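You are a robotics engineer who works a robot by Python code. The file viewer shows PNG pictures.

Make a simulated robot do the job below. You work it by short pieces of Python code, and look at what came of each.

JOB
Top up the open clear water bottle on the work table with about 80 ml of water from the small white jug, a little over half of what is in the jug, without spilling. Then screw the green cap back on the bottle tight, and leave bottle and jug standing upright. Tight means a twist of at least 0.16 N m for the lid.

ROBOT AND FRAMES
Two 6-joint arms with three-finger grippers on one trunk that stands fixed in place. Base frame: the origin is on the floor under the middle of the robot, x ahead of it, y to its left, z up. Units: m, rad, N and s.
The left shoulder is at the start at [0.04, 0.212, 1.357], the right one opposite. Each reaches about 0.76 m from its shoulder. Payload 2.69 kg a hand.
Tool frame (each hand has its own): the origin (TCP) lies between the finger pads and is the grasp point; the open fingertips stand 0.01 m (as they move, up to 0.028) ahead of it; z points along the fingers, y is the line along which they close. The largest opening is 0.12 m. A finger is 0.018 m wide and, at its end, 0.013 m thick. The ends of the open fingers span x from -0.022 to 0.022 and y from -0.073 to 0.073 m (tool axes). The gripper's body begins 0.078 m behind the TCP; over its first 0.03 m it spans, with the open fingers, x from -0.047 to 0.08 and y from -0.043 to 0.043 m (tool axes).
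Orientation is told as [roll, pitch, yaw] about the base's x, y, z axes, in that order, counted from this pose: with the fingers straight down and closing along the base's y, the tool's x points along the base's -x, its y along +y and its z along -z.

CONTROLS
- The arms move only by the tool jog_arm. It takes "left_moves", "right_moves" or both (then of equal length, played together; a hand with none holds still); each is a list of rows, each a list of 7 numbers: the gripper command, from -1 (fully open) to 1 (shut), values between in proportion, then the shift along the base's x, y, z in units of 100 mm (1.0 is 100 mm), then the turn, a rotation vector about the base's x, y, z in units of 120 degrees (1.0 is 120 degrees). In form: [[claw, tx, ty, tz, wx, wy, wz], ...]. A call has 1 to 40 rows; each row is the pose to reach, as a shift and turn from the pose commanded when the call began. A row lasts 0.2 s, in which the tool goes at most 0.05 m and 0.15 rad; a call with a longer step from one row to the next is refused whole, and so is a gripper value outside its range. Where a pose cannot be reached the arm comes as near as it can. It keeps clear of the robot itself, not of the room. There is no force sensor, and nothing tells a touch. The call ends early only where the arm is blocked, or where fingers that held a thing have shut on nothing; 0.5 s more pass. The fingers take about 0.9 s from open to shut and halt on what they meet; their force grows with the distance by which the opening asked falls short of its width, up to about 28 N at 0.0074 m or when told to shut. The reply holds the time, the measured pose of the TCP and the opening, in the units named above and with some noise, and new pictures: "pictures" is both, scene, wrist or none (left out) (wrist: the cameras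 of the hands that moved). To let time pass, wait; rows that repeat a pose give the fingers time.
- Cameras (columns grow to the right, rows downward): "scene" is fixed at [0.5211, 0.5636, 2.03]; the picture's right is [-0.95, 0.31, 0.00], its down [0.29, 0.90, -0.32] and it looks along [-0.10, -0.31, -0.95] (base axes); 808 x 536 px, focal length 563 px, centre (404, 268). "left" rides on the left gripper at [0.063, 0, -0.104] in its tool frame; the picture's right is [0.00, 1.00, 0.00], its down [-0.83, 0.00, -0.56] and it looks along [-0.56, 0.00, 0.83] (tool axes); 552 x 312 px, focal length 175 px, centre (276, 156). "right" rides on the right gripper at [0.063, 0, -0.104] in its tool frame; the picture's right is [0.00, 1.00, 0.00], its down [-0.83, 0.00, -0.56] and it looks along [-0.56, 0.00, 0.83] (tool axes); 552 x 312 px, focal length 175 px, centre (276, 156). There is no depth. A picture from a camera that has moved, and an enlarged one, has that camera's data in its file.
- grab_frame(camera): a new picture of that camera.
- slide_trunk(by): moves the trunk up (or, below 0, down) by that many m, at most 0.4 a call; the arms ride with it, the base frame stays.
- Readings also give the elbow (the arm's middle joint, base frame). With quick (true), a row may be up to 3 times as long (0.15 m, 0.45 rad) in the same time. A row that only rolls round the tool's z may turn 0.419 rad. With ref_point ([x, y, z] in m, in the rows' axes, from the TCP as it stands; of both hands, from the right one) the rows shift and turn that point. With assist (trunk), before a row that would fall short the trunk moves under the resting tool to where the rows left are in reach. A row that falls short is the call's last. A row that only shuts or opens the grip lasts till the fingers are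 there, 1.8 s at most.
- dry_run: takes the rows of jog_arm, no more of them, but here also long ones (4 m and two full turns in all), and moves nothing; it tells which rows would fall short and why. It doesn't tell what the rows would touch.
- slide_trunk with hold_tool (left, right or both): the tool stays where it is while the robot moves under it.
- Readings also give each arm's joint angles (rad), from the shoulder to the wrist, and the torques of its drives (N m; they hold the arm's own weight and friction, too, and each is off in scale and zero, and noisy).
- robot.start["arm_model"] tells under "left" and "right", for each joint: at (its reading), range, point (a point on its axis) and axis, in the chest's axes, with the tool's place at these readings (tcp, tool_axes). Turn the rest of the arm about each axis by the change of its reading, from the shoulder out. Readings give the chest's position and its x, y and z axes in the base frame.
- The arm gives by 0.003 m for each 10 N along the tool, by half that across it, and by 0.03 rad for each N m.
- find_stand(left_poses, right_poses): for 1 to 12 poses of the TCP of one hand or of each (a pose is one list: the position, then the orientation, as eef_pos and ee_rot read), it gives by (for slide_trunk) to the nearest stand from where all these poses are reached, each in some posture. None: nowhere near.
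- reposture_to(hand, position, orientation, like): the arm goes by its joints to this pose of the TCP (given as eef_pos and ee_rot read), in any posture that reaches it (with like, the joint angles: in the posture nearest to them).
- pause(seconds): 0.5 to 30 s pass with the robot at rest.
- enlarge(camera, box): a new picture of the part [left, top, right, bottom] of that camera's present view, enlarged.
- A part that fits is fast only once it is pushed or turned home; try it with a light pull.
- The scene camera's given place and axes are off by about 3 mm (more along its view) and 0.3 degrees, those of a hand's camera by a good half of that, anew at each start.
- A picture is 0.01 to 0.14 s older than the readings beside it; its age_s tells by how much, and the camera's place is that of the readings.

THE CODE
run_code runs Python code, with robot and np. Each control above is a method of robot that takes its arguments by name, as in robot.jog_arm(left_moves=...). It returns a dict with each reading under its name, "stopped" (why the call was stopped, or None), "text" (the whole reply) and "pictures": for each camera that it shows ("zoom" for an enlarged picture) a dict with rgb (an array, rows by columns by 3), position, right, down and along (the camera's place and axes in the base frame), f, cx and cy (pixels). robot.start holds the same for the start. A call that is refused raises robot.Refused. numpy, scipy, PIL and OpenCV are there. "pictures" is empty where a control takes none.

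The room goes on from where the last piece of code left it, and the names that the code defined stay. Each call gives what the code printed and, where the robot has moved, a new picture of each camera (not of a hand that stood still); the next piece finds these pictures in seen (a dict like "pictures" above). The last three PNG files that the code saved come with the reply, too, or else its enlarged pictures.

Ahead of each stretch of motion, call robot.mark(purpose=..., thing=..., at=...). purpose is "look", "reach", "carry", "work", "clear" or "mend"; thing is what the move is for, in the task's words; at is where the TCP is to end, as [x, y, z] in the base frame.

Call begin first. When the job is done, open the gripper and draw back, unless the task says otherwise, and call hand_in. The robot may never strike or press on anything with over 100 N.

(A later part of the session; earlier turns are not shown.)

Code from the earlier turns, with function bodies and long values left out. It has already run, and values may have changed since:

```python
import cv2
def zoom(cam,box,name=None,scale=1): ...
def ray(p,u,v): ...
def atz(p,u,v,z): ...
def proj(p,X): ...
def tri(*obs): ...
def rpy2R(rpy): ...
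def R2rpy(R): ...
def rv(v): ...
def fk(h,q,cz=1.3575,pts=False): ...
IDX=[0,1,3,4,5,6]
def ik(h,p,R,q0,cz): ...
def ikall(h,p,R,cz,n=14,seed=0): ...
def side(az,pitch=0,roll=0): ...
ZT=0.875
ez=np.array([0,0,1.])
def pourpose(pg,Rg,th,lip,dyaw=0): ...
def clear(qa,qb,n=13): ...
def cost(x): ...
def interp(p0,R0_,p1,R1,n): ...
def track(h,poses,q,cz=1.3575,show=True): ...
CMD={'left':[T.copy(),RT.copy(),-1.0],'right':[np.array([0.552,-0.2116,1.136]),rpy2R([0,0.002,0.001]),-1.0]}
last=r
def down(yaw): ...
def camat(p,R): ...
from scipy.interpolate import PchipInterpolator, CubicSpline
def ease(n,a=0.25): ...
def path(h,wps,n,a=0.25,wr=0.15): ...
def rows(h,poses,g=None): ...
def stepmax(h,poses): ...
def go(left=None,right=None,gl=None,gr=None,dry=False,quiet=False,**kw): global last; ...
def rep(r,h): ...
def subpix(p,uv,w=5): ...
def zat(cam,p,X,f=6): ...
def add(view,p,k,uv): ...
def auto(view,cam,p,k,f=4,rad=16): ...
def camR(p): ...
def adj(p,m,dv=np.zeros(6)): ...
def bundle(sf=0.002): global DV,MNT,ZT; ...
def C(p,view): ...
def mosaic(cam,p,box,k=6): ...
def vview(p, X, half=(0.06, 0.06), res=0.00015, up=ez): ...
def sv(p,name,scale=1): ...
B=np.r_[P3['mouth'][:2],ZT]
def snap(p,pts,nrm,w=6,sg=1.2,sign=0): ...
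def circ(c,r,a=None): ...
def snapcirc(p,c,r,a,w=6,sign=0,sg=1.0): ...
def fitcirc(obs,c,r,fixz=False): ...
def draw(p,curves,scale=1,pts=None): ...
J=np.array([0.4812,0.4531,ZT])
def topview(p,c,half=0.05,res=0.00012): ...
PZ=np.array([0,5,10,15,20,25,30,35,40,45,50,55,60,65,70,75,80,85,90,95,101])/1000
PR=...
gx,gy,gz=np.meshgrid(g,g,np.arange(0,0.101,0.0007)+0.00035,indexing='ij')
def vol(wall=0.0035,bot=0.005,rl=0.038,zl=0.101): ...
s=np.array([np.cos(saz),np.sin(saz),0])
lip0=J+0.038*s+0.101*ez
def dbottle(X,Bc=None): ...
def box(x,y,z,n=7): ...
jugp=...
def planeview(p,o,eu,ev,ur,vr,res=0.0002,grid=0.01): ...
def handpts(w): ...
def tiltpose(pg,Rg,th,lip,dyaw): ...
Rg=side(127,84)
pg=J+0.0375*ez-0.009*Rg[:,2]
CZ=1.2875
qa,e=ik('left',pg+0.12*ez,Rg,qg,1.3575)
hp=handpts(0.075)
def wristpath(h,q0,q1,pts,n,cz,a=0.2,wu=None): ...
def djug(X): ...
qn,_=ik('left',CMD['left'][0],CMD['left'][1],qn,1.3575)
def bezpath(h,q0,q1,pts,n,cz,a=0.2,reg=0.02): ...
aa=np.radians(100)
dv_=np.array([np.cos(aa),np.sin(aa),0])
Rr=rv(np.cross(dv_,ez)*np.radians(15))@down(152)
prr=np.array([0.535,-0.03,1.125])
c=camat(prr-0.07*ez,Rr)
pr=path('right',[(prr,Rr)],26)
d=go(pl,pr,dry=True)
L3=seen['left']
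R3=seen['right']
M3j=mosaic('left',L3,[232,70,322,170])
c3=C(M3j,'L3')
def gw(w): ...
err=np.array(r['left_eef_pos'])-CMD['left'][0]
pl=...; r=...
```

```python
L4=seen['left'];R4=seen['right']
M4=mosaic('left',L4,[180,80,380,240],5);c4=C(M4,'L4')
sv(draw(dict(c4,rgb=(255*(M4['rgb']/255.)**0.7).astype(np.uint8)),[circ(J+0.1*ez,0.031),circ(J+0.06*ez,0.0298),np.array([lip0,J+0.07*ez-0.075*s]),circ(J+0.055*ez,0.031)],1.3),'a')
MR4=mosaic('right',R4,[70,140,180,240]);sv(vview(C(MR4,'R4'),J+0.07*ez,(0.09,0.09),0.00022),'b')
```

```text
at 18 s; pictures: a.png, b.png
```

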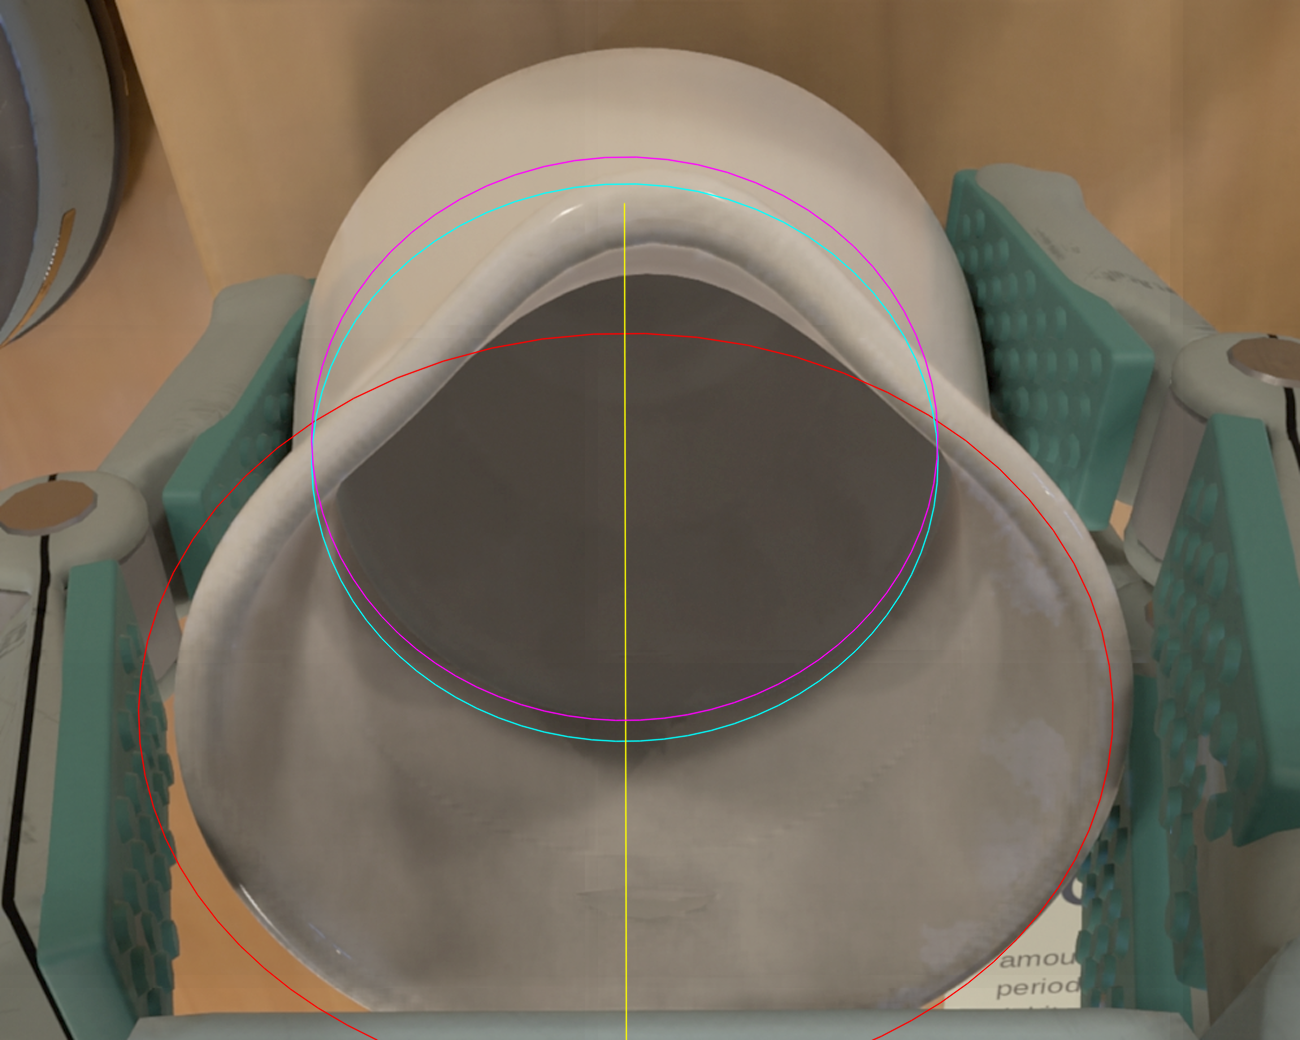

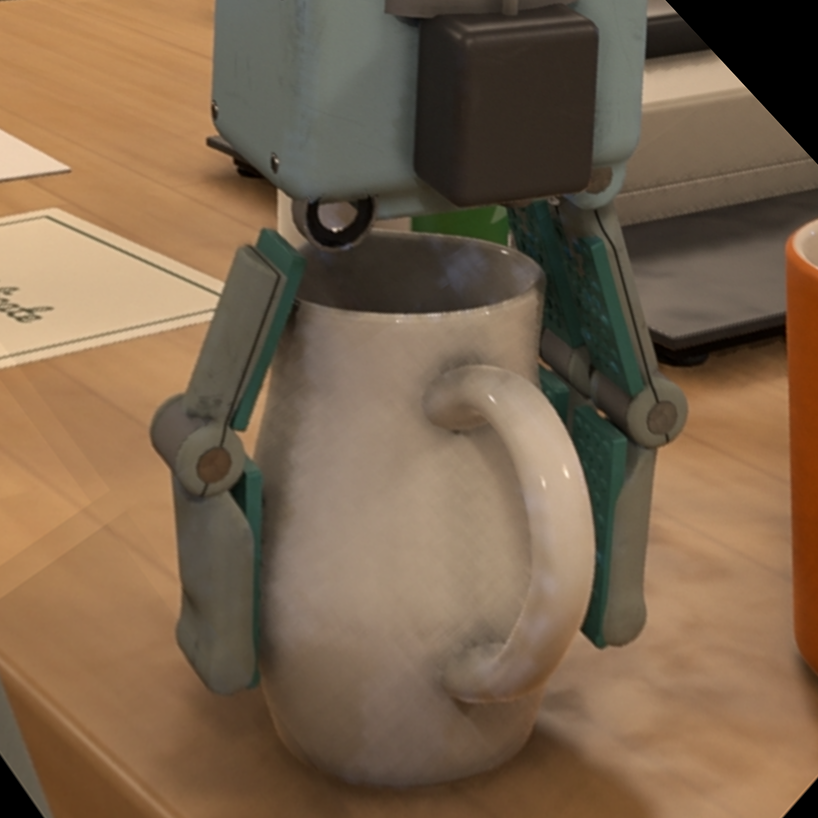

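```python
tdir=np.cross(s,ez)  # toward the two fingers
Jh=J+0.0015*tdir;lip0=Jh+0.038*s+0.101*ez;bc0=Jh+0.0375*ez;jugp=jugp+0.0015*tdir
mc=np.array([0.4481,0.6013,1.0908])
DY=70;sp=rv(ez*np.radians(DY))@s;tp=np.cross(sp,ez)
def jugpose(c,th,dy):
    Rj=rv(ez*np.radians(dy))@rv(np.cross(ez,s)*np.radians(th));return c+Rj@(pg-bc0),Rj@Rg
def c_from_lip(lip,th,dy=DY):
    return lip+rv(ez*np.radians(dy))@rv(np.cross(ez,s)*np.radians(th))@(bc0-lip0)
def jugpath(W,n,a=0.25):
    W=np.array(W,float);d=np.linalg.norm(np.diff(W,axis=0)*[1,1,1,.002,.001],axis=1);u=np.r_[0,np.cumsum(d)]/d.sum()
    return [jugpose(w[:3],w[3],w[4]) for w in PchipInterpolator(u,W)(np.clip(ease(n,a),0,1))]
MUG=np.array([0.600,0.516,ZT])
def dmug(X): return np.hypot(np.maximum(np.linalg.norm(X[:,:2]-MUG[:2],axis=1)-0.044,0),np.maximum(X[:,2]-0.985,0)).min()
hand_c=np.array([Jh-r_*s+z_*ez for r_,z_ in[(0.045,0.091),(0.058,0.088),(0.069,0.079),(0.0755,0.063),(0.073,0.048),(0.064,0.034),(0.052,0.024)]])
def chk(pl,step=2):
    q=np.array(last['left_joint angles'])
    for p,R in pl[::step]+pl[-1:]:
        q,e=ik('left',p,R,q,CZ);X=p+(np.r_[jugp,hand_c]-pg)@(R@Rg.T).T;Xh=p+hp@R.T
        print(p.round(3),q[IDX].round(2),round(e,4),'bottle',round(1000*dbottle(X)),round(1000*dbottle(Xh)),'mug',round(1000*dmug(np.r_[X,Xh])))
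cpre=c_from_lip(mc+0.026*ez-0.004*sp,35);print(cpre)
WP=[[*bc0,0,0],[*(bc0+[-.002,0,0.06]),0,3],[0.490,0.49,1.06,13,35],[0.514,0.565,1.085,28,61],[*cpre,35,DY]]
pl=jugpath(WP,32);chk(pl);d=go(pl,dry=True)
```

```text
[0.5165 0.6222 1.0866]
[0.482 0.452 0.927] [ 0.98  0.45  0.59  0.15 -1.64 -1.3 ] 0.0 bottle 81 51 mug 30
[0.481 0.452 0.934] [ 0.97  0.46  0.63  0.15 -1.67 -1.3 ] 0.0 bottle 81 53 mug 31
[0.481 0.452 0.947] [ 0.96  0.47  0.69  0.16 -1.73 -1.29] 0.0 bottle 81 58 mug 31
[0.48  0.452 0.967] [ 0.97  0.48  0.76  0.16 -1.81 -1.27] 0.0 bottle 81 65 mug 32
[0.48  0.452 0.99 ] [ 1.    0.48  0.8   0.16 -1.88 -1.24] 0.0 bottle 81 68 mug 35
[0.481 0.457 1.015] [ 1.05  0.51  0.81  0.2  -1.93 -1.15] 0.0 bottle 76 71 mug 35
[0.483 0.467 1.04 ] [ 1.09  0.56  0.8   0.26 -1.95 -1.01] 0.0 bottle 69 59 mug 42
[0.486 0.48  1.06 ] [ 1.11  0.61  0.81  0.34 -1.94 -0.84] 0.0 bottle 64 50 mug 53
[0.49  0.494 1.072] [ 1.12  0.66  0.84  0.41 -1.91 -0.7 ] 0.0 bottle 58 41 mug 58
[0.497 0.512 1.082] [ 1.13  0.7   0.82  0.45 -1.84 -0.59] 0.0 bottle 47 29 mug 64
[0.505 0.535 1.089] [ 1.14  0.73  0.78  0.47 -1.75 -0.49] 0.0 bottle 34 20 mug 69
[0.51  0.558 1.093] [ 1.15  0.76  0.75  0.48 -1.65 -0.42] 0.0 bottle 23 19 mug 70
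[0.512 0.581 1.094] [ 1.15  0.79  0.71  0.49 -1.56 -0.39] 0.0 bottle 15 20 mug 74
[0.513 0.599 1.094] [ 1.17  0.81  0.65  0.49 -1.49 -0.38] 0.0 bottle 12 27 mug 81
[0.513 0.612 1.094] [ 1.19  0.82  0.59  0.48 -1.43 -0.39] 0.0 bottle 13 35 mug 87
[0.513 0.619 1.094] [ 1.22  0.83  0.55  0.47 -1.4  -0.41] 0.0 bottle 14 39 mug 90
[0.513 0.62  1.094] [ 1.22  0.83  0.54  0.47 -1.39 -0.41] 0.0 bottle 14 40 mug 91
[(np.float64(0.0133), np.float64(0.0983))]
every row is in reach
at 18 s; pictures: scene
```

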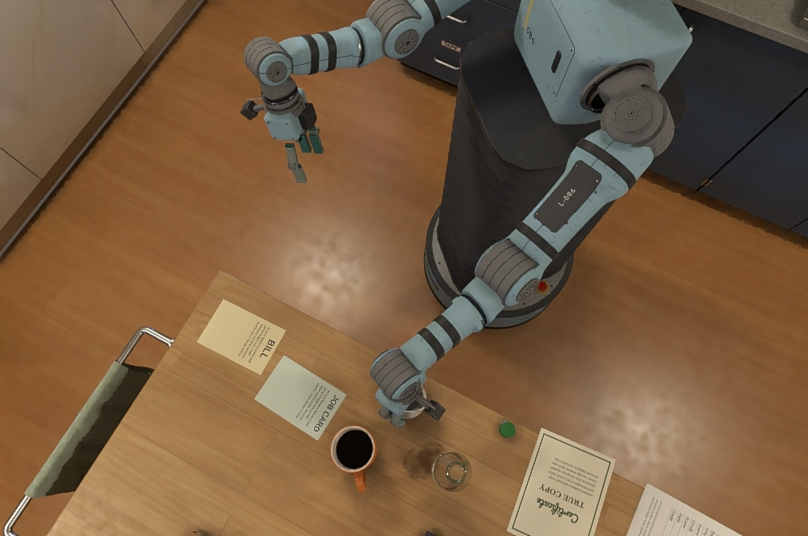

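```python
WP[3]=[0.516,0.565,1.09,28,61]
pl=jugpath(WP,32);d=go(pl,dry=True)
if 'short' not in d['text']:
    robot.mark(purpose='carry',thing='small white jug',at=pl[-1][0].tolist())
    r=go(pl,pictures='wrist')
def look(name='a',rb=[0,190,135,300]):
    global Lx,Rx,MLx,MRx,VR
    Lx=robot.grab_frame(camera='left')['pictures']['left'];Rx=robot.grab_frame(camera='right')['pictures']['right']
    MLx=C(mosaic('left',Lx,[190,15,370,240],5),'Lx');MRx=C(mosaic('right',Rx,rb),'Rx')
    VR=vview(MRx,B+0.15*ez+[0.025,0,0],(0.085,0.15),0.3/1125)
    sv(np.hstack([MLx['rgb'],cv2.resize(VR['rgb'],(VR['rgb'].shape[1],1125))]),name)
look(rb=[0,160,150,310])
```

```text
[(np.float64(0.0132), np.float64(0.0991))]
every row is in reach
left t 25.7 pos [0.5127, 0.6186, 1.0944] err mm [-0.1 -0.9 -0.1] roterr [0.0024 0.004  0.0052] w 0.0733 
   q [1.21, 0.824, 0.0, 0.562, 0.468, -1.403, -0.394] tau [18.22, 4.06, 0.44, 3.64, 0.55, 1.63, -0.11] chest [0.0007, 0.0005, 1.2865]
at 27 s; pictures: scene, left, a.png
```

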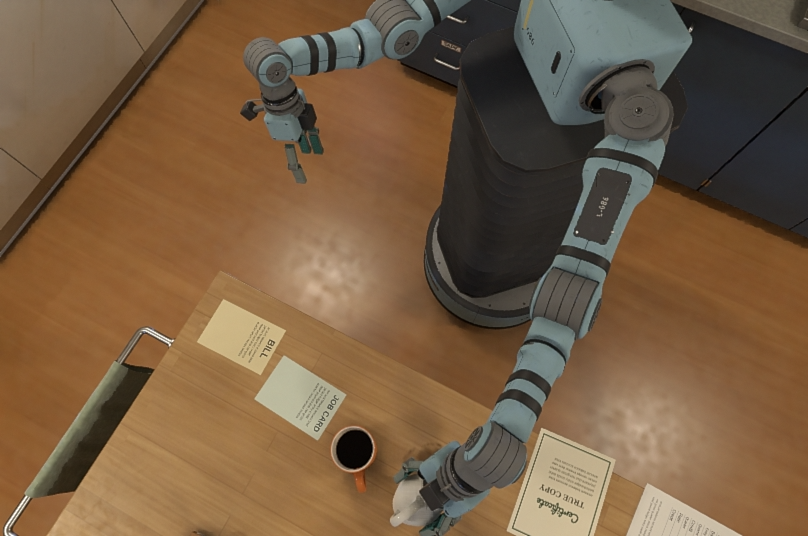

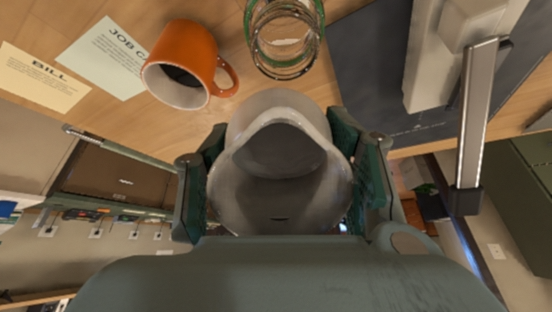

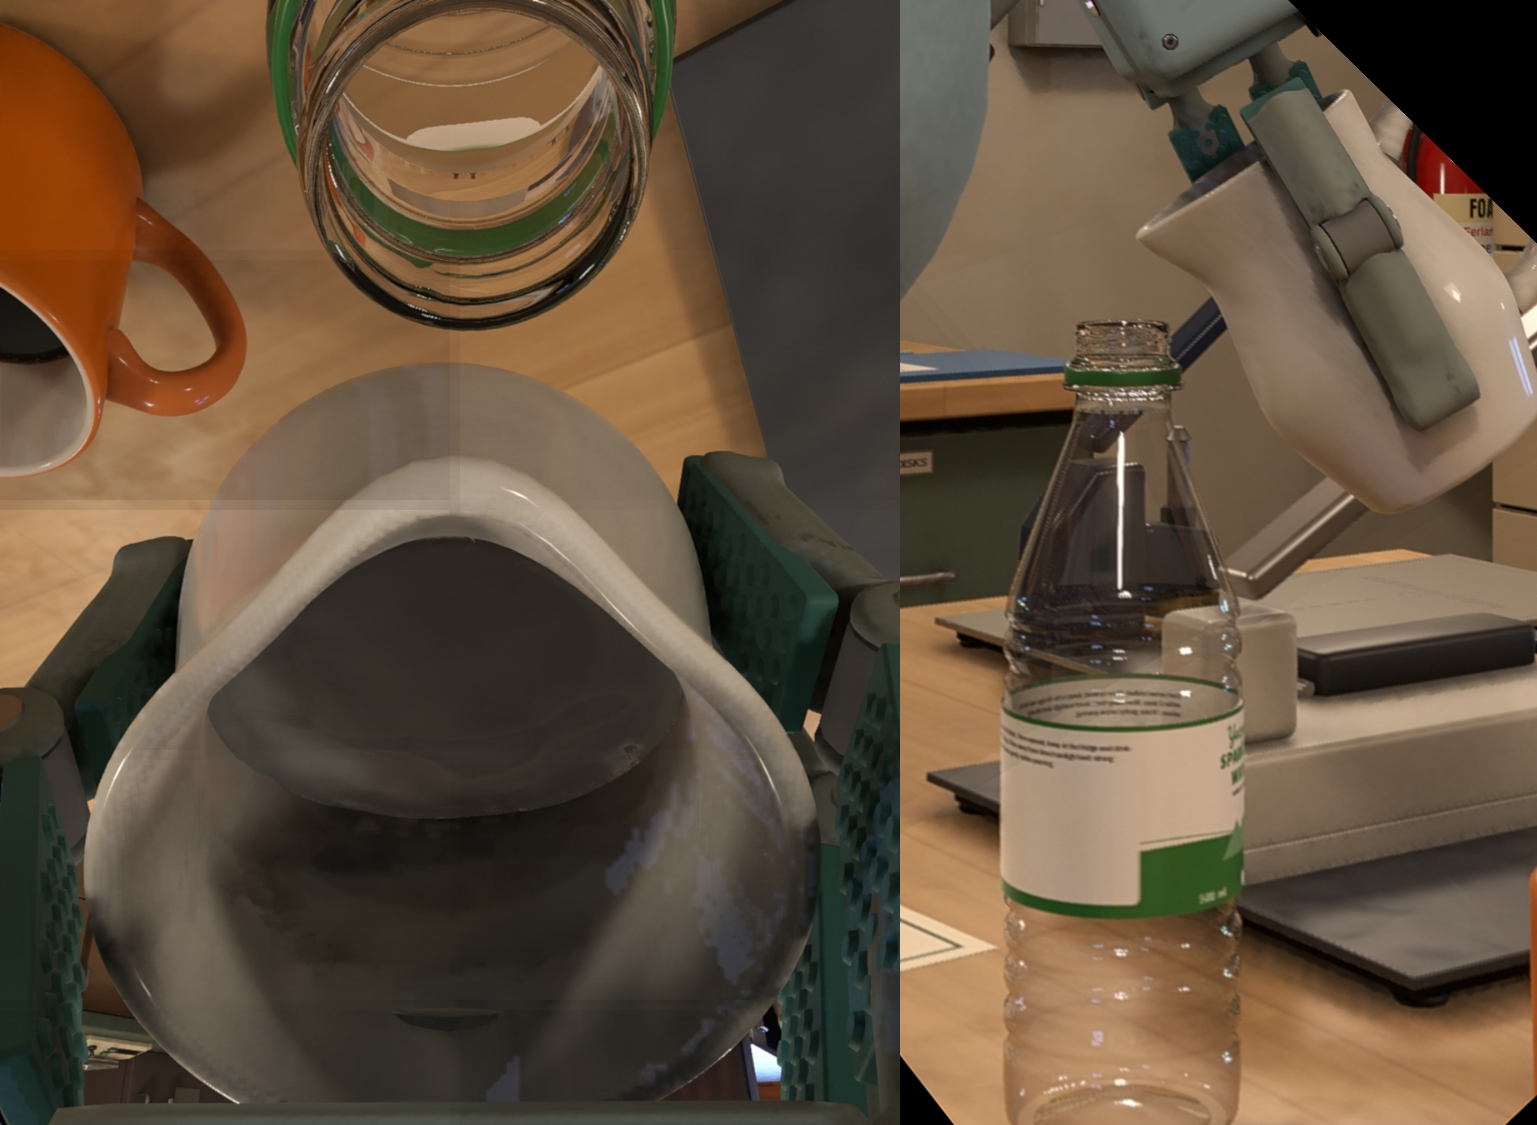

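```python
ML5,MR5,VR5=MLx,MRx,VR
def to_jug(p):
    # camera p expressed in the frame in which the jug stood when gripped
    q=dict(p);Rc=camR(c4);q['position']=np.array(c4['position']);q['right'],q['down'],q['along']=Rc.T
    Rj=camR(p)@Rc.T
    return q,Rj,np.array(p['position'])-Rj@q['position']
def wallhit(q,u,v,wall=0.0035):
    o,d=ray(q,u,v);t=np.arange(0.16,0.04,-0.0001);X=o+t[:,None]*d-Jh
    ins=(np.hypot(X[:,0],X[:,1])<np.interp(X[:,2],PZ,PR)-wall)&(X[:,2]>0.005)
    return X[np.argmax(ins)]+Jh
m_=(np.hypot(gx,gy)<np.interp(gz,PZ,PR)-0.0035)&(gz>0.005);VX,VZ=gx[m_],gz[m_]
def vol_level(th,dl): return ((VZ-0.101)*np.cos(np.radians(th))-(VX-0.038)*np.sin(np.radians(th))<dl).sum()*0.0007**3*1e6
def level(p,pts):
    q,Rj,t=to_jug(p);th=np.degrees(np.arccos(Rj[2,2]));lip=Rj@lip0+t
    H=np.array([(Rj@wallhit(q,*uv)+t)[2]-lip[2] for uv in pts])
    print('tilt',th.round(2),'lip-mouth (s,t,z) mm',np.round(1000*np.array([sp,tp,ez])@(lip-mc),1),'level vs lip',np.round(H*1000,1),'vol',[round(vol_level(th,h)) for h in H])
level(MLx,[(210,715),(240,770),(300,797),(370,813),(450,818),(540,805),(620,768),(665,728),(683,690)])
U=snapcirc(MLx,mc-0.0005*ez,0.0125,np.arange(-70,105,8.),22,1)
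print(fitcirc([(MLx,U)],mc-0.0005*ez,0.0125,True))
q,Rj,t=to_jug(MLx)
im=draw(MLx,[circ(mc,0.0125),circ(mc,0.011),np.array([Rj@lip0+t,Rj@lip0+t-0.026*ez])],1,U)
im=draw(dict(q,rgb=im),[circ(Jh+0.0995*ez,0.031)])
sv(np.hstack([im,draw(VR,[circ(mc,0.0125),np.array([Rj@lip0+t,Rj@lip0+t-0.026*ez]),circ(B,0.03)])]),'a')
print(np.round(1000*np.array([sp,tp,ez])@(fitcirc([(MLx,U)],mc-0.0005*ez,0.0125,True)[0][:3]-mc),1))
```

```text
tilt 34.7 lip-mouth (s,t,z) mm [-2.2  0.4 26.4] level vs lip [-15.7 -11.2 -12.7 -13.  -13.  -13.3 -14.8 -15.3 -15.3] vol [153, 169, 164, 163, 163, 162, 156, 155, 155]
(array([0.4481, 0.602 , 1.0897, 0.0114]), np.float64(0.2575486025853469))
[-0.2  0.6 -1.1]
at 27 s; pictures: a.png
```

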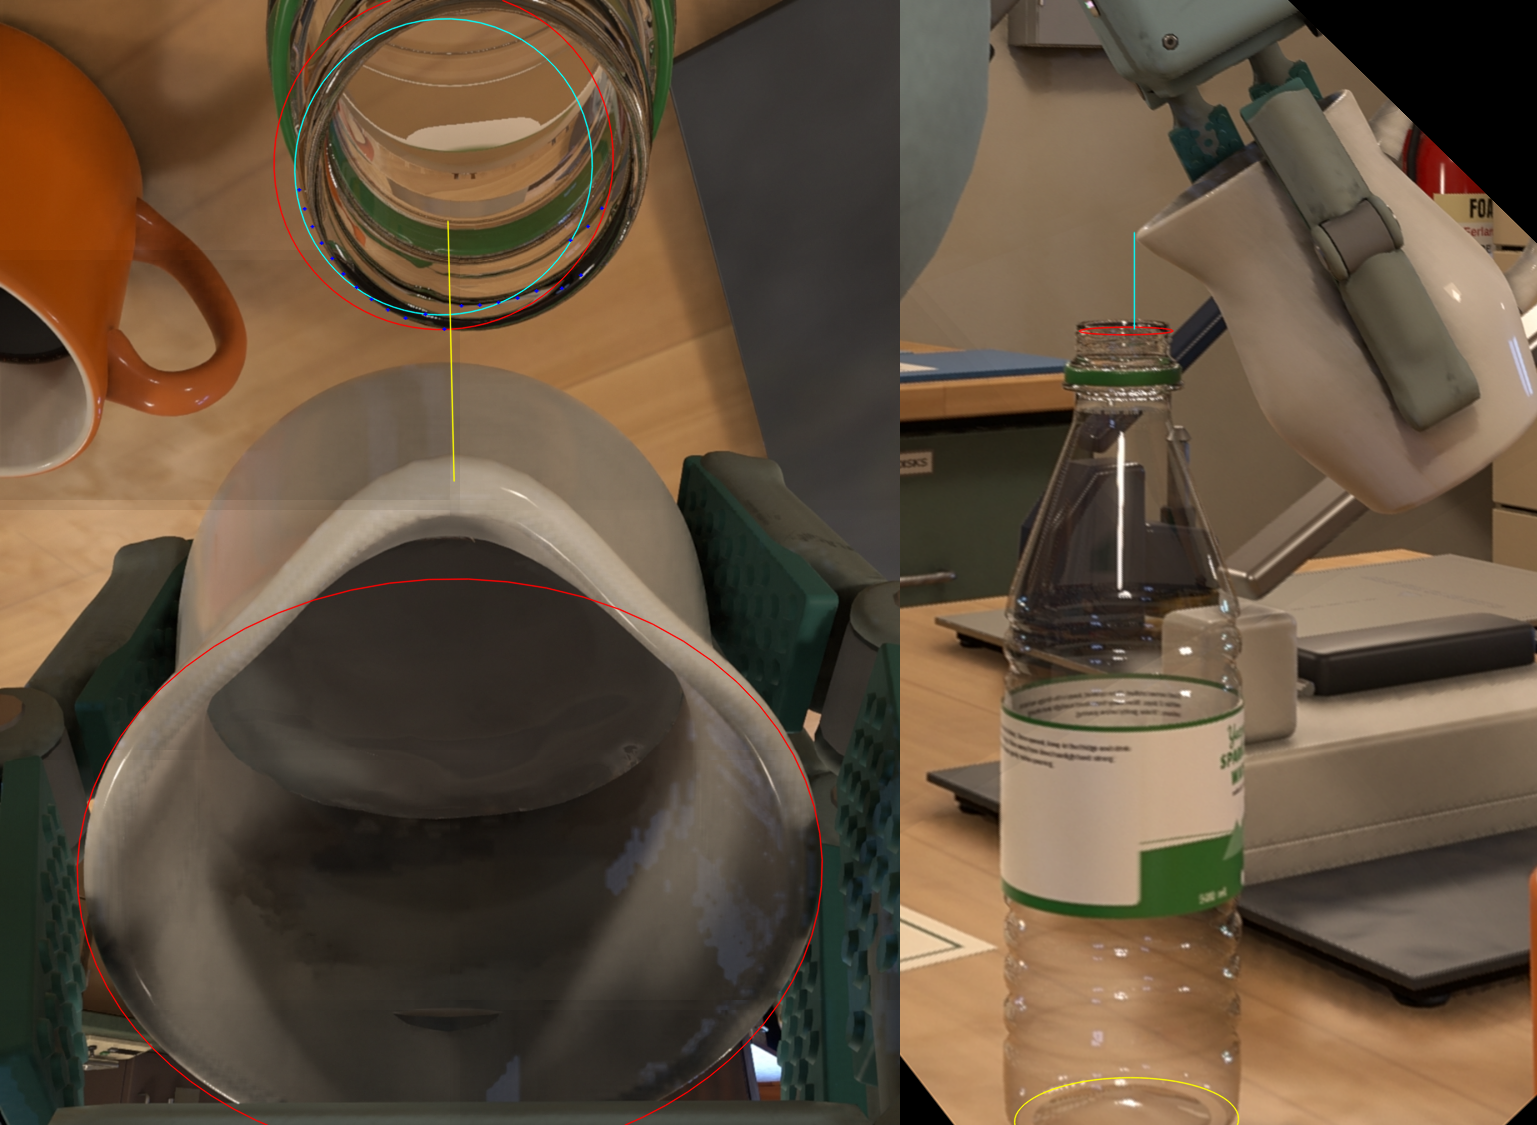

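```python
ST=np.array([35.,-0.004,0.0,0.026])  # tilt, lip s, t, height
def stpose(st): return jugpose(c_from_lip(mc+st[1]*sp+st[2]*tp+st[3]*ez,st[0]),st[0],DY)
def pour_to(st,n,a=0.3,hold=0,**kw):
    global ST
    st=np.array(st,float);pl=[stpose(ST+(st-ST)*t) for t in ease(n,a)];pl+=[pl[-1]]*hold
    r=go(pl,**kw);ST=st;return r
robot.mark(purpose='work',thing='pour water from the jug into the bottle',at=stpose([62,-0.005,0.0018,0.009])[0].tolist())
chk([stpose([44,-0.005,0.0018,0.014]),stpose([48,-0.005,0.0018,0.011]),stpose([54,-0.005,0.0018,0.009])],1)
r=pour_to([44,-0.005,0.0018,0.014],9)
look(rb=[0,160,150,310])
```

```text
[0.516 0.622 1.093] [ 0.92  0.91  0.86  0.72 -1.31 -0.28] 0.0 bottle 8 39 mug 91
[0.516 0.623 1.094] [ 0.82  0.95  0.96  0.8  -1.23 -0.22] 0.0 bottle 6 38 mug 93
[0.517 0.623 1.099] [ 0.67  1.01  1.08  0.9  -1.1  -0.15] 0.0 bottle 5 37 mug 98
[0.517 0.623 1.099] [ 0.67  1.01  1.08  0.9  -1.1  -0.15] 0.0 bottle 5 37 mug 98
left t 28.6 pos [0.5161, 0.6224, 1.092] err mm [ 0.3  0.1 -0.6] roterr [-0.0022  0.0017 -0.0019] w 0.0733 
   q [0.929, 0.909, 0.0, 0.862, 0.716, -1.312, -0.278] tau [16.55, 7.22, 0.4, 3.41, 0.51, 1.85, -0.13] chest [0.0007, 0.0006, 1.2865]
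at 31 s; pictures: scene, left, a.png
```

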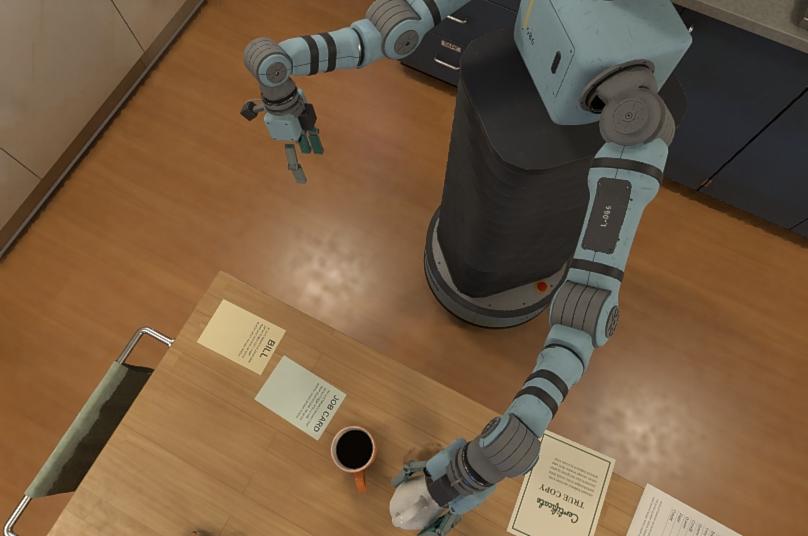

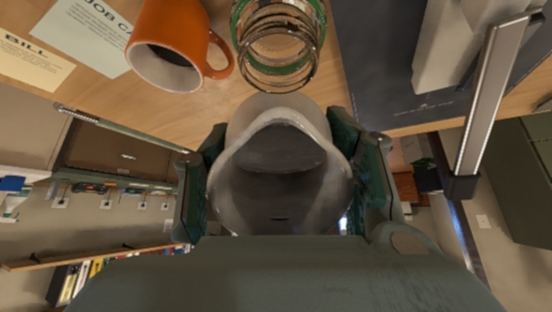

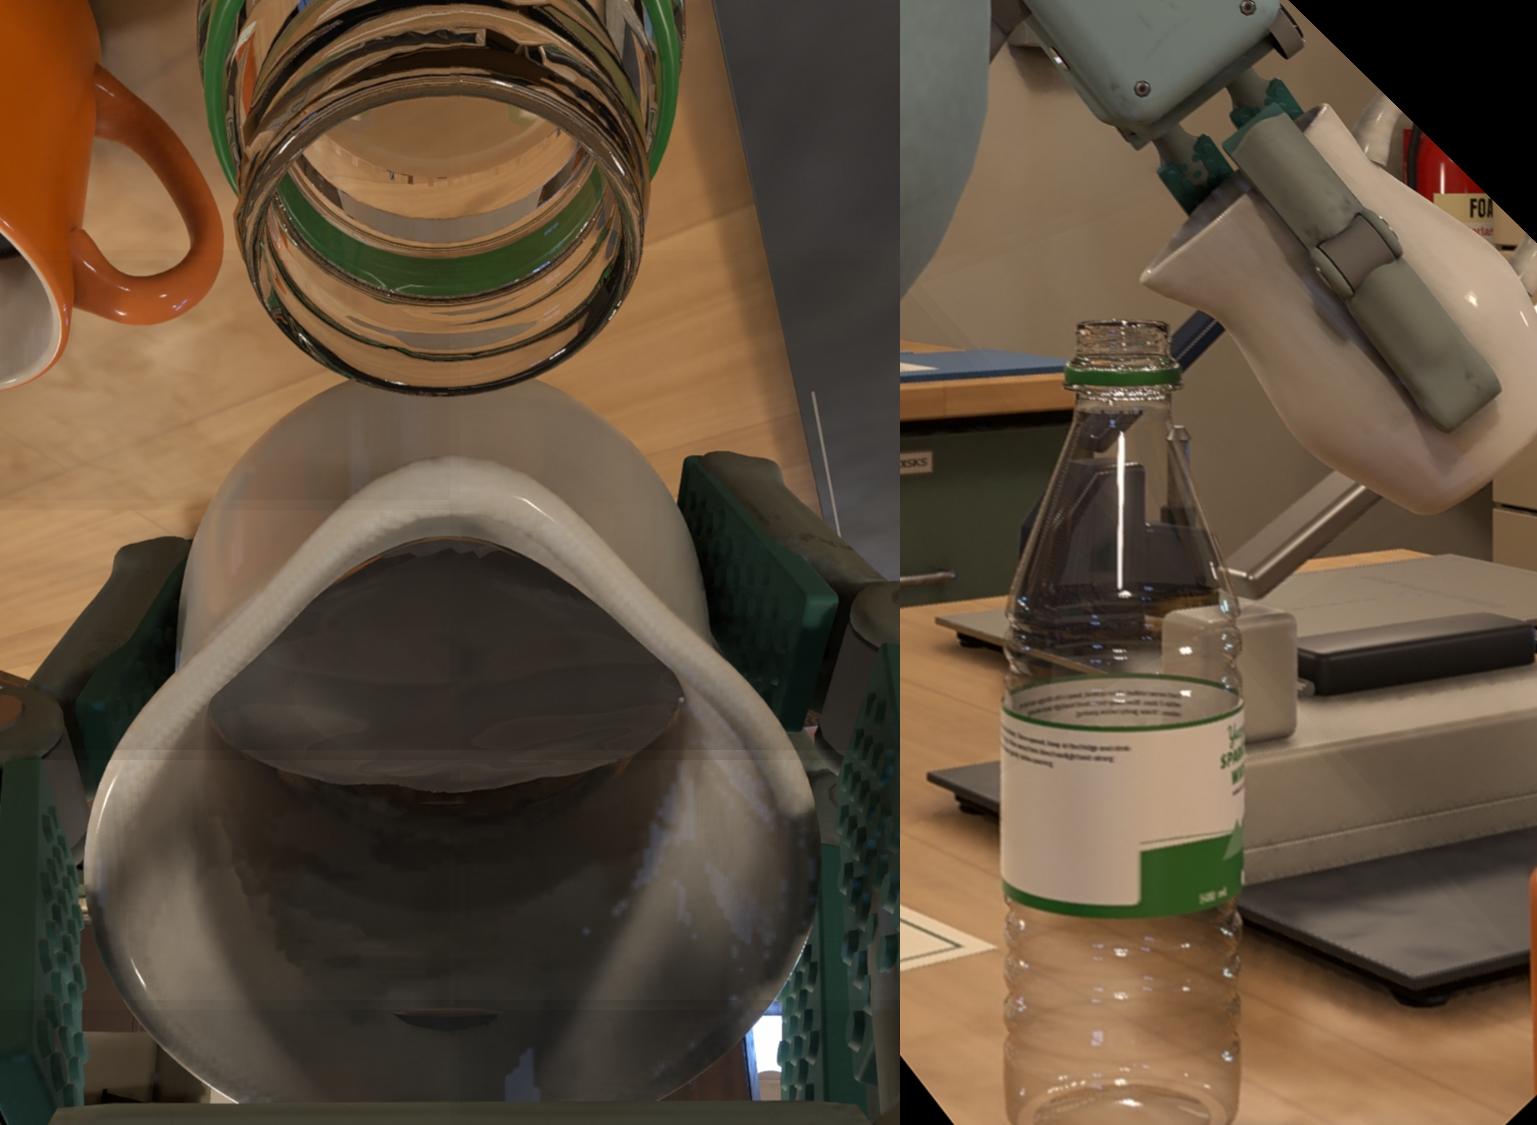

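```python
level(MLx,[(210,712),(240,752),(300,772),(370,782),(450,792),(540,778),(620,757),(665,728),(683,697),(450,549)])
VRe=VR;MRe=MRx
r=pour_to([52,-0.004,0.0012,0.0095],18,a=0.15,pictures='wrist')
zl=zoom('left',[200,30,370,200]);zr=C(zoom('right',[20,215,112,267]),'Rx')
v1=vview(zr,mc+[0.005,0,0],(0.035,0.035),0.07/624)
sv(np.hstack([cv2.resize(zl['rgb'],None,fx=2,fy=2,interpolation=cv2.INTER_CUBIC),v1['rgb']]),'b')
look(rb=[0,160,150,310])
```

```text
tilt 43.62 lip-mouth (s,t,z) mm [-3.4  2.6 15.5] level vs lip [ -6.2  -3.5  -4.3  -4.6  -3.1  -4.5  -4.6  -4.8  -5.4 -45.3] vol [152, 163, 160, 159, 164, 159, 158, 158, 155, 12]
left t 35.2 pos [0.5169, 0.623, 1.0982] err mm [0.9 1.2 0.8] roterr [-0.0027 -0.0031  0.0037] w 0.0733 
   q [0.707, 0.991, 0.0, 1.063, 0.874, -1.147, -0.154] tau [14.2, 9.54, 0.22, 3.18, 0.32, 2.48, -0.03] chest [0.0008, 0.0005, 1.2865]
at 39 s; pictures: scene, left, b.png, a.png
```

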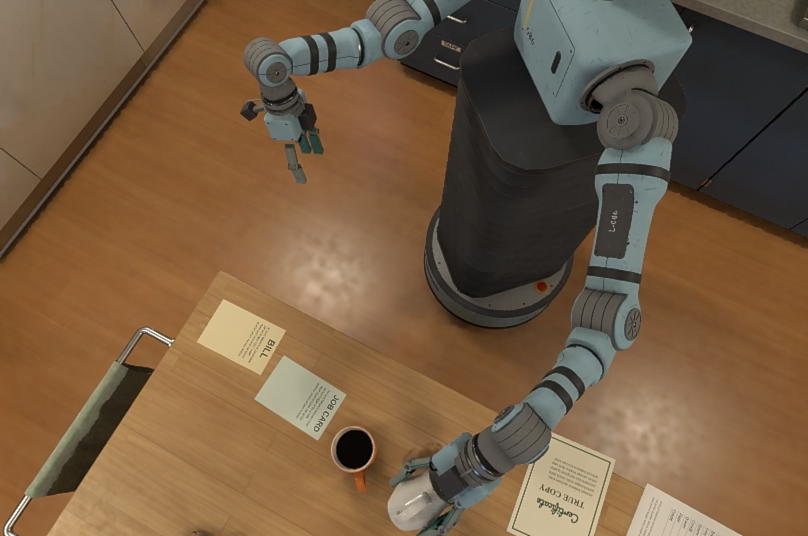

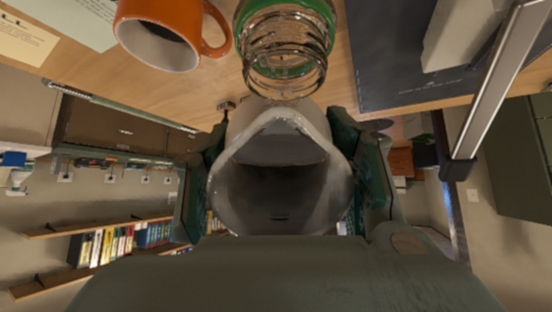

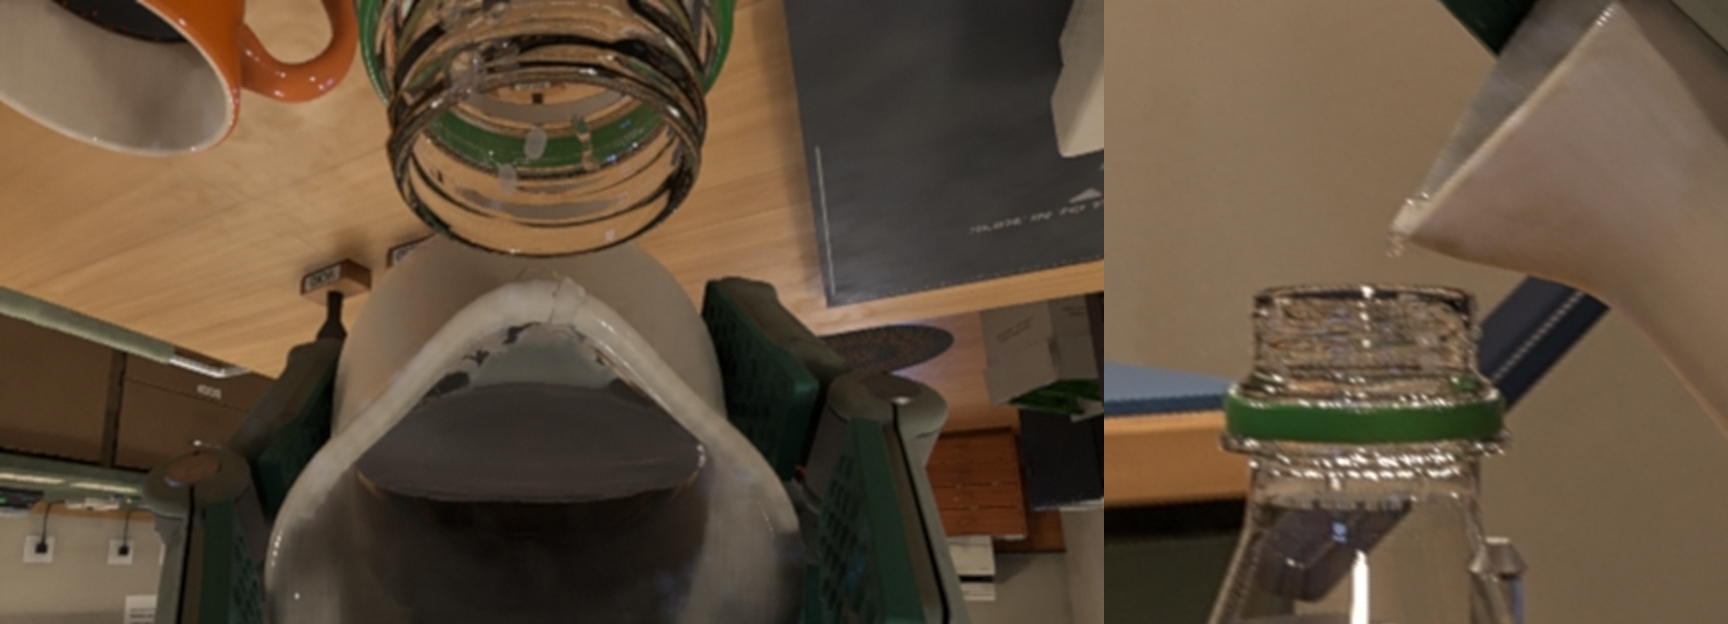

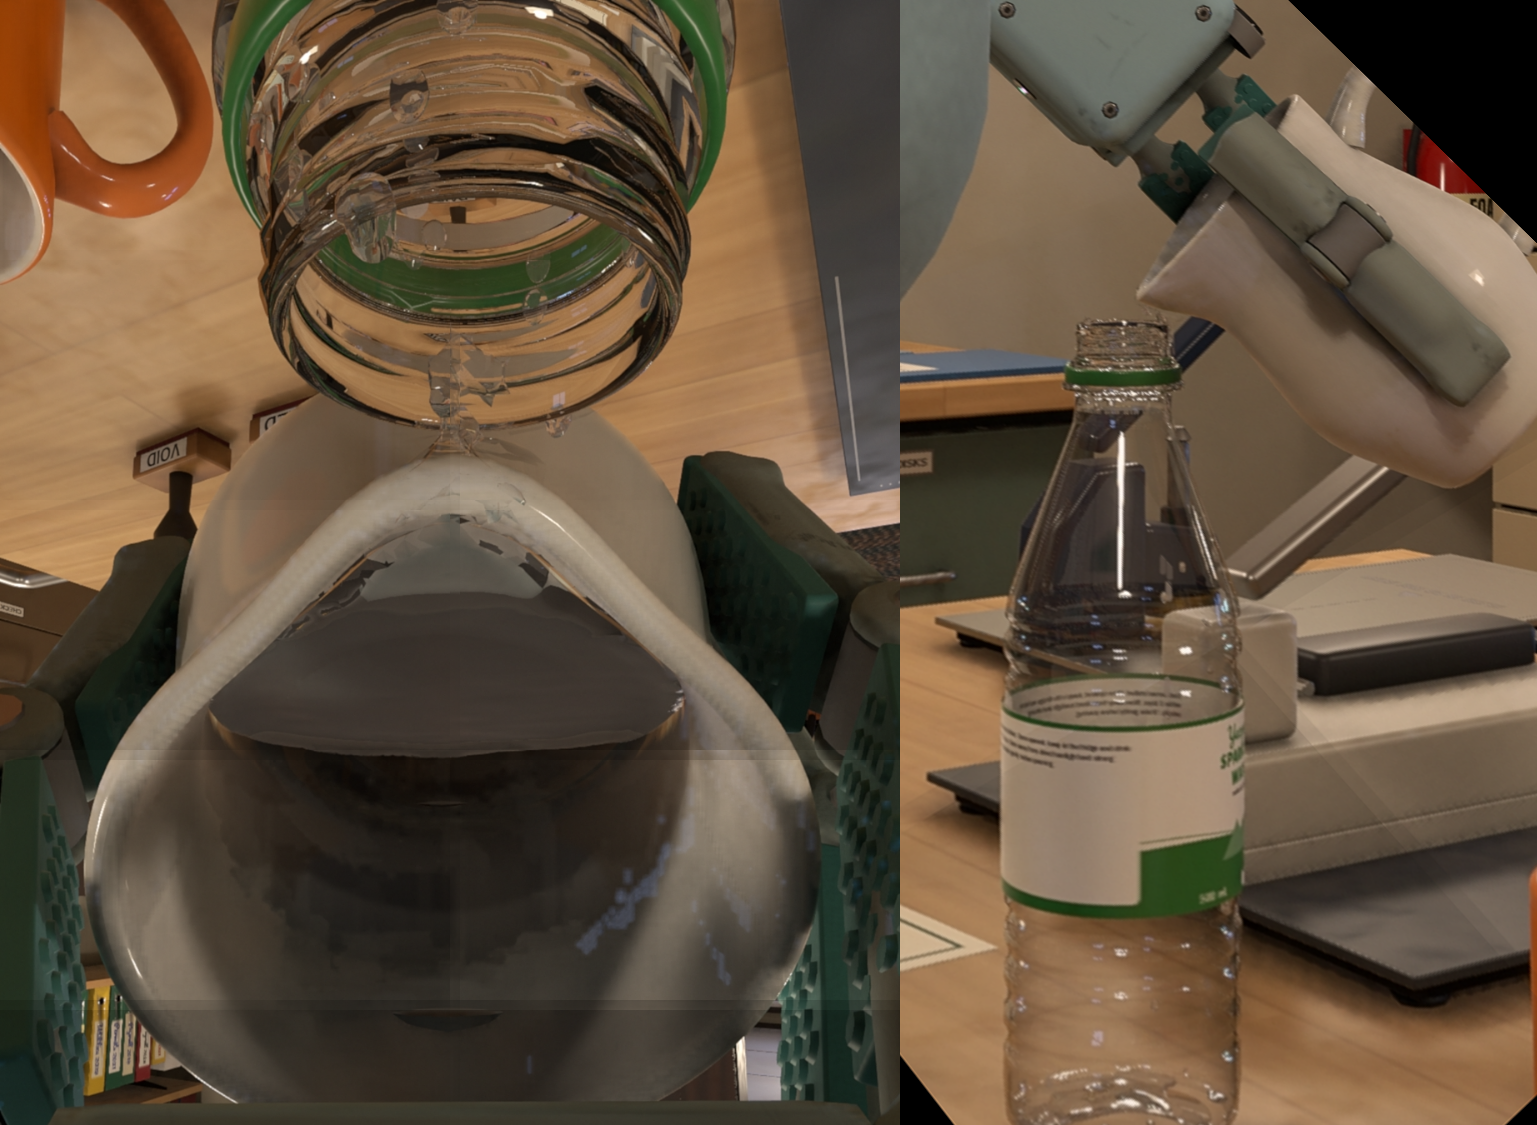

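```python
def pour2(st,n,k=3,**kw):
    global ST
    st=np.array(st,float);e=ease(n,0.12);pl=[]
    for i in range(n):
        x=ST+(st-ST)*min(1,(i+1)/k);x[0]=ST[0]+(st[0]-ST[0])*e[i];pl.append(stpose(x))
    r=go(pl,**kw);ST=st;return r
def quick():
    global zl,zr,zb
    zr=C(zoom('right',[20,215,112,267]),'Rx');zl=C(zoom('left',[200,30,370,200]),'Lx');zb=C(zoom('right',[85,158,177,210]),'Rx')
    v1=vview(zr,mc+[0.005,0,0],(0.035,0.035),0.07/624);v2=vview(zb,B+0.025*ez,(0.04,0.04),0.08/624)
    sv(np.hstack([cv2.resize(zl['rgb'][:,130:420],None,fx=2,fy=2,interpolation=cv2.INTER_CUBIC),v1['rgb'],v2['rgb']]),'b')
ML7=MLx
r=pour2([58,0.0,0.002,0.009],13)
quick()
```

```text
left t 44.5 pos [0.5127, 0.622, 1.1041] err mm [0.8 0.7 0.2] roterr [0.0019 0.0022 0.0034] w 0.0733 
   q [0.527, 1.072, 0.0, 1.197, 0.967, -0.986, -0.051] tau [13.45, 10.92, 0.18, 2.95, 0.06, 2.69, -0.15] chest [0.0006, 0.0005, 1.2865]
at 45 s; pictures: scene, left, b.png
```

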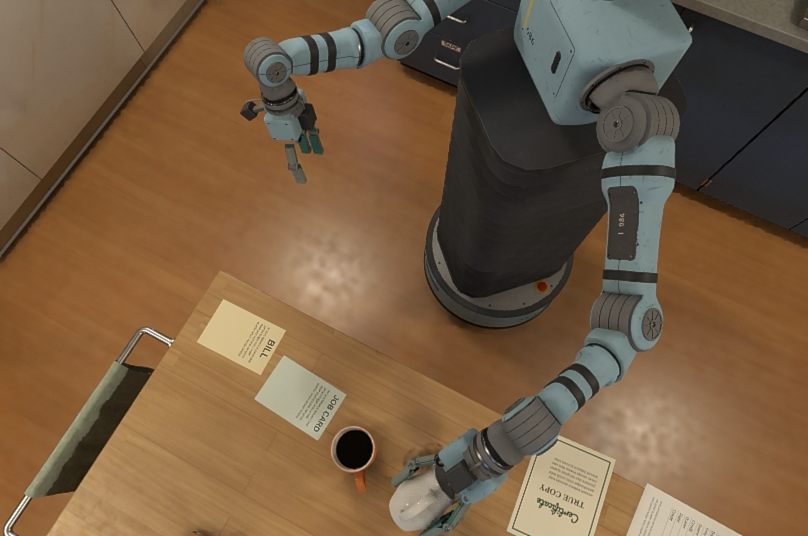

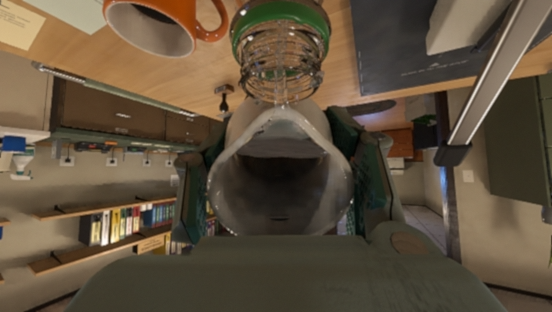

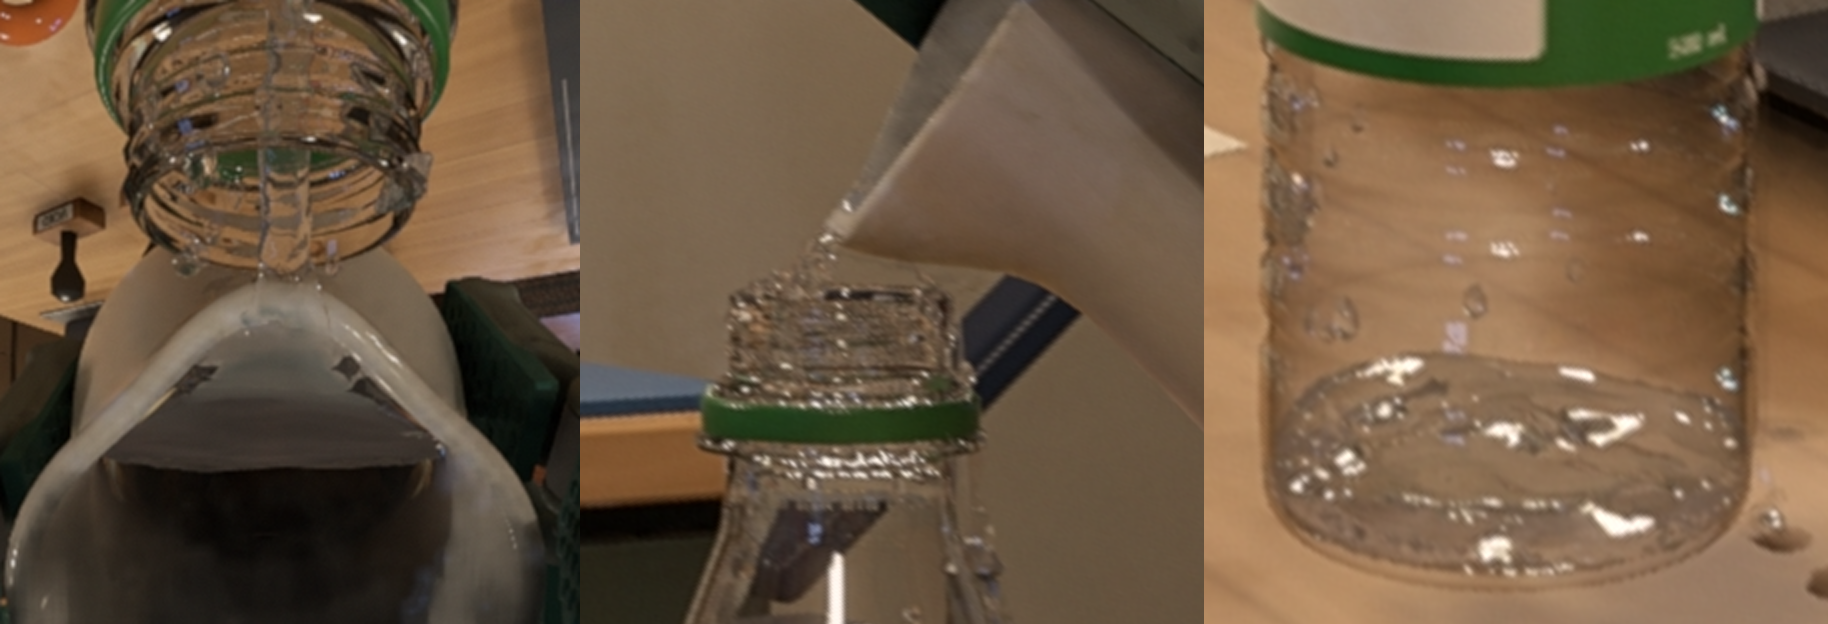

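```python
zl8,zb8=zl,zb
s1=np.array([67.5,0.0005,0.0022,0.0062]);s2=np.array([54,0.004,0.0022,0.012])
pl=[]
for t in ease(21,0.1):
    x=ST+(s1-ST)*t;x[1]=0.001-0.0005*t;pl.append(stpose(x))
pl+=[stpose(s1)]*2+[stpose(s1+(s2-s1)*t) for t in ease(7,0.3)]
r=go(pl);ST=s2
quick()
```

```text
left t 53.7 pos [0.5085, 0.6201, 1.1029] err mm [ 0.3 -0.3  0.7] roterr [-0.001  -0.0037  0.0051] w 0.0733 
   q [0.593, 1.054, 0.0, 1.164, 0.946, -1.089, -0.08] tau [13.8, 9.61, 0.45, 2.47, -0.07, 2.2, -0.07] chest [0.0005, 0.0004, 1.2865]
at 54 s; pictures: scene, left, b.png
```

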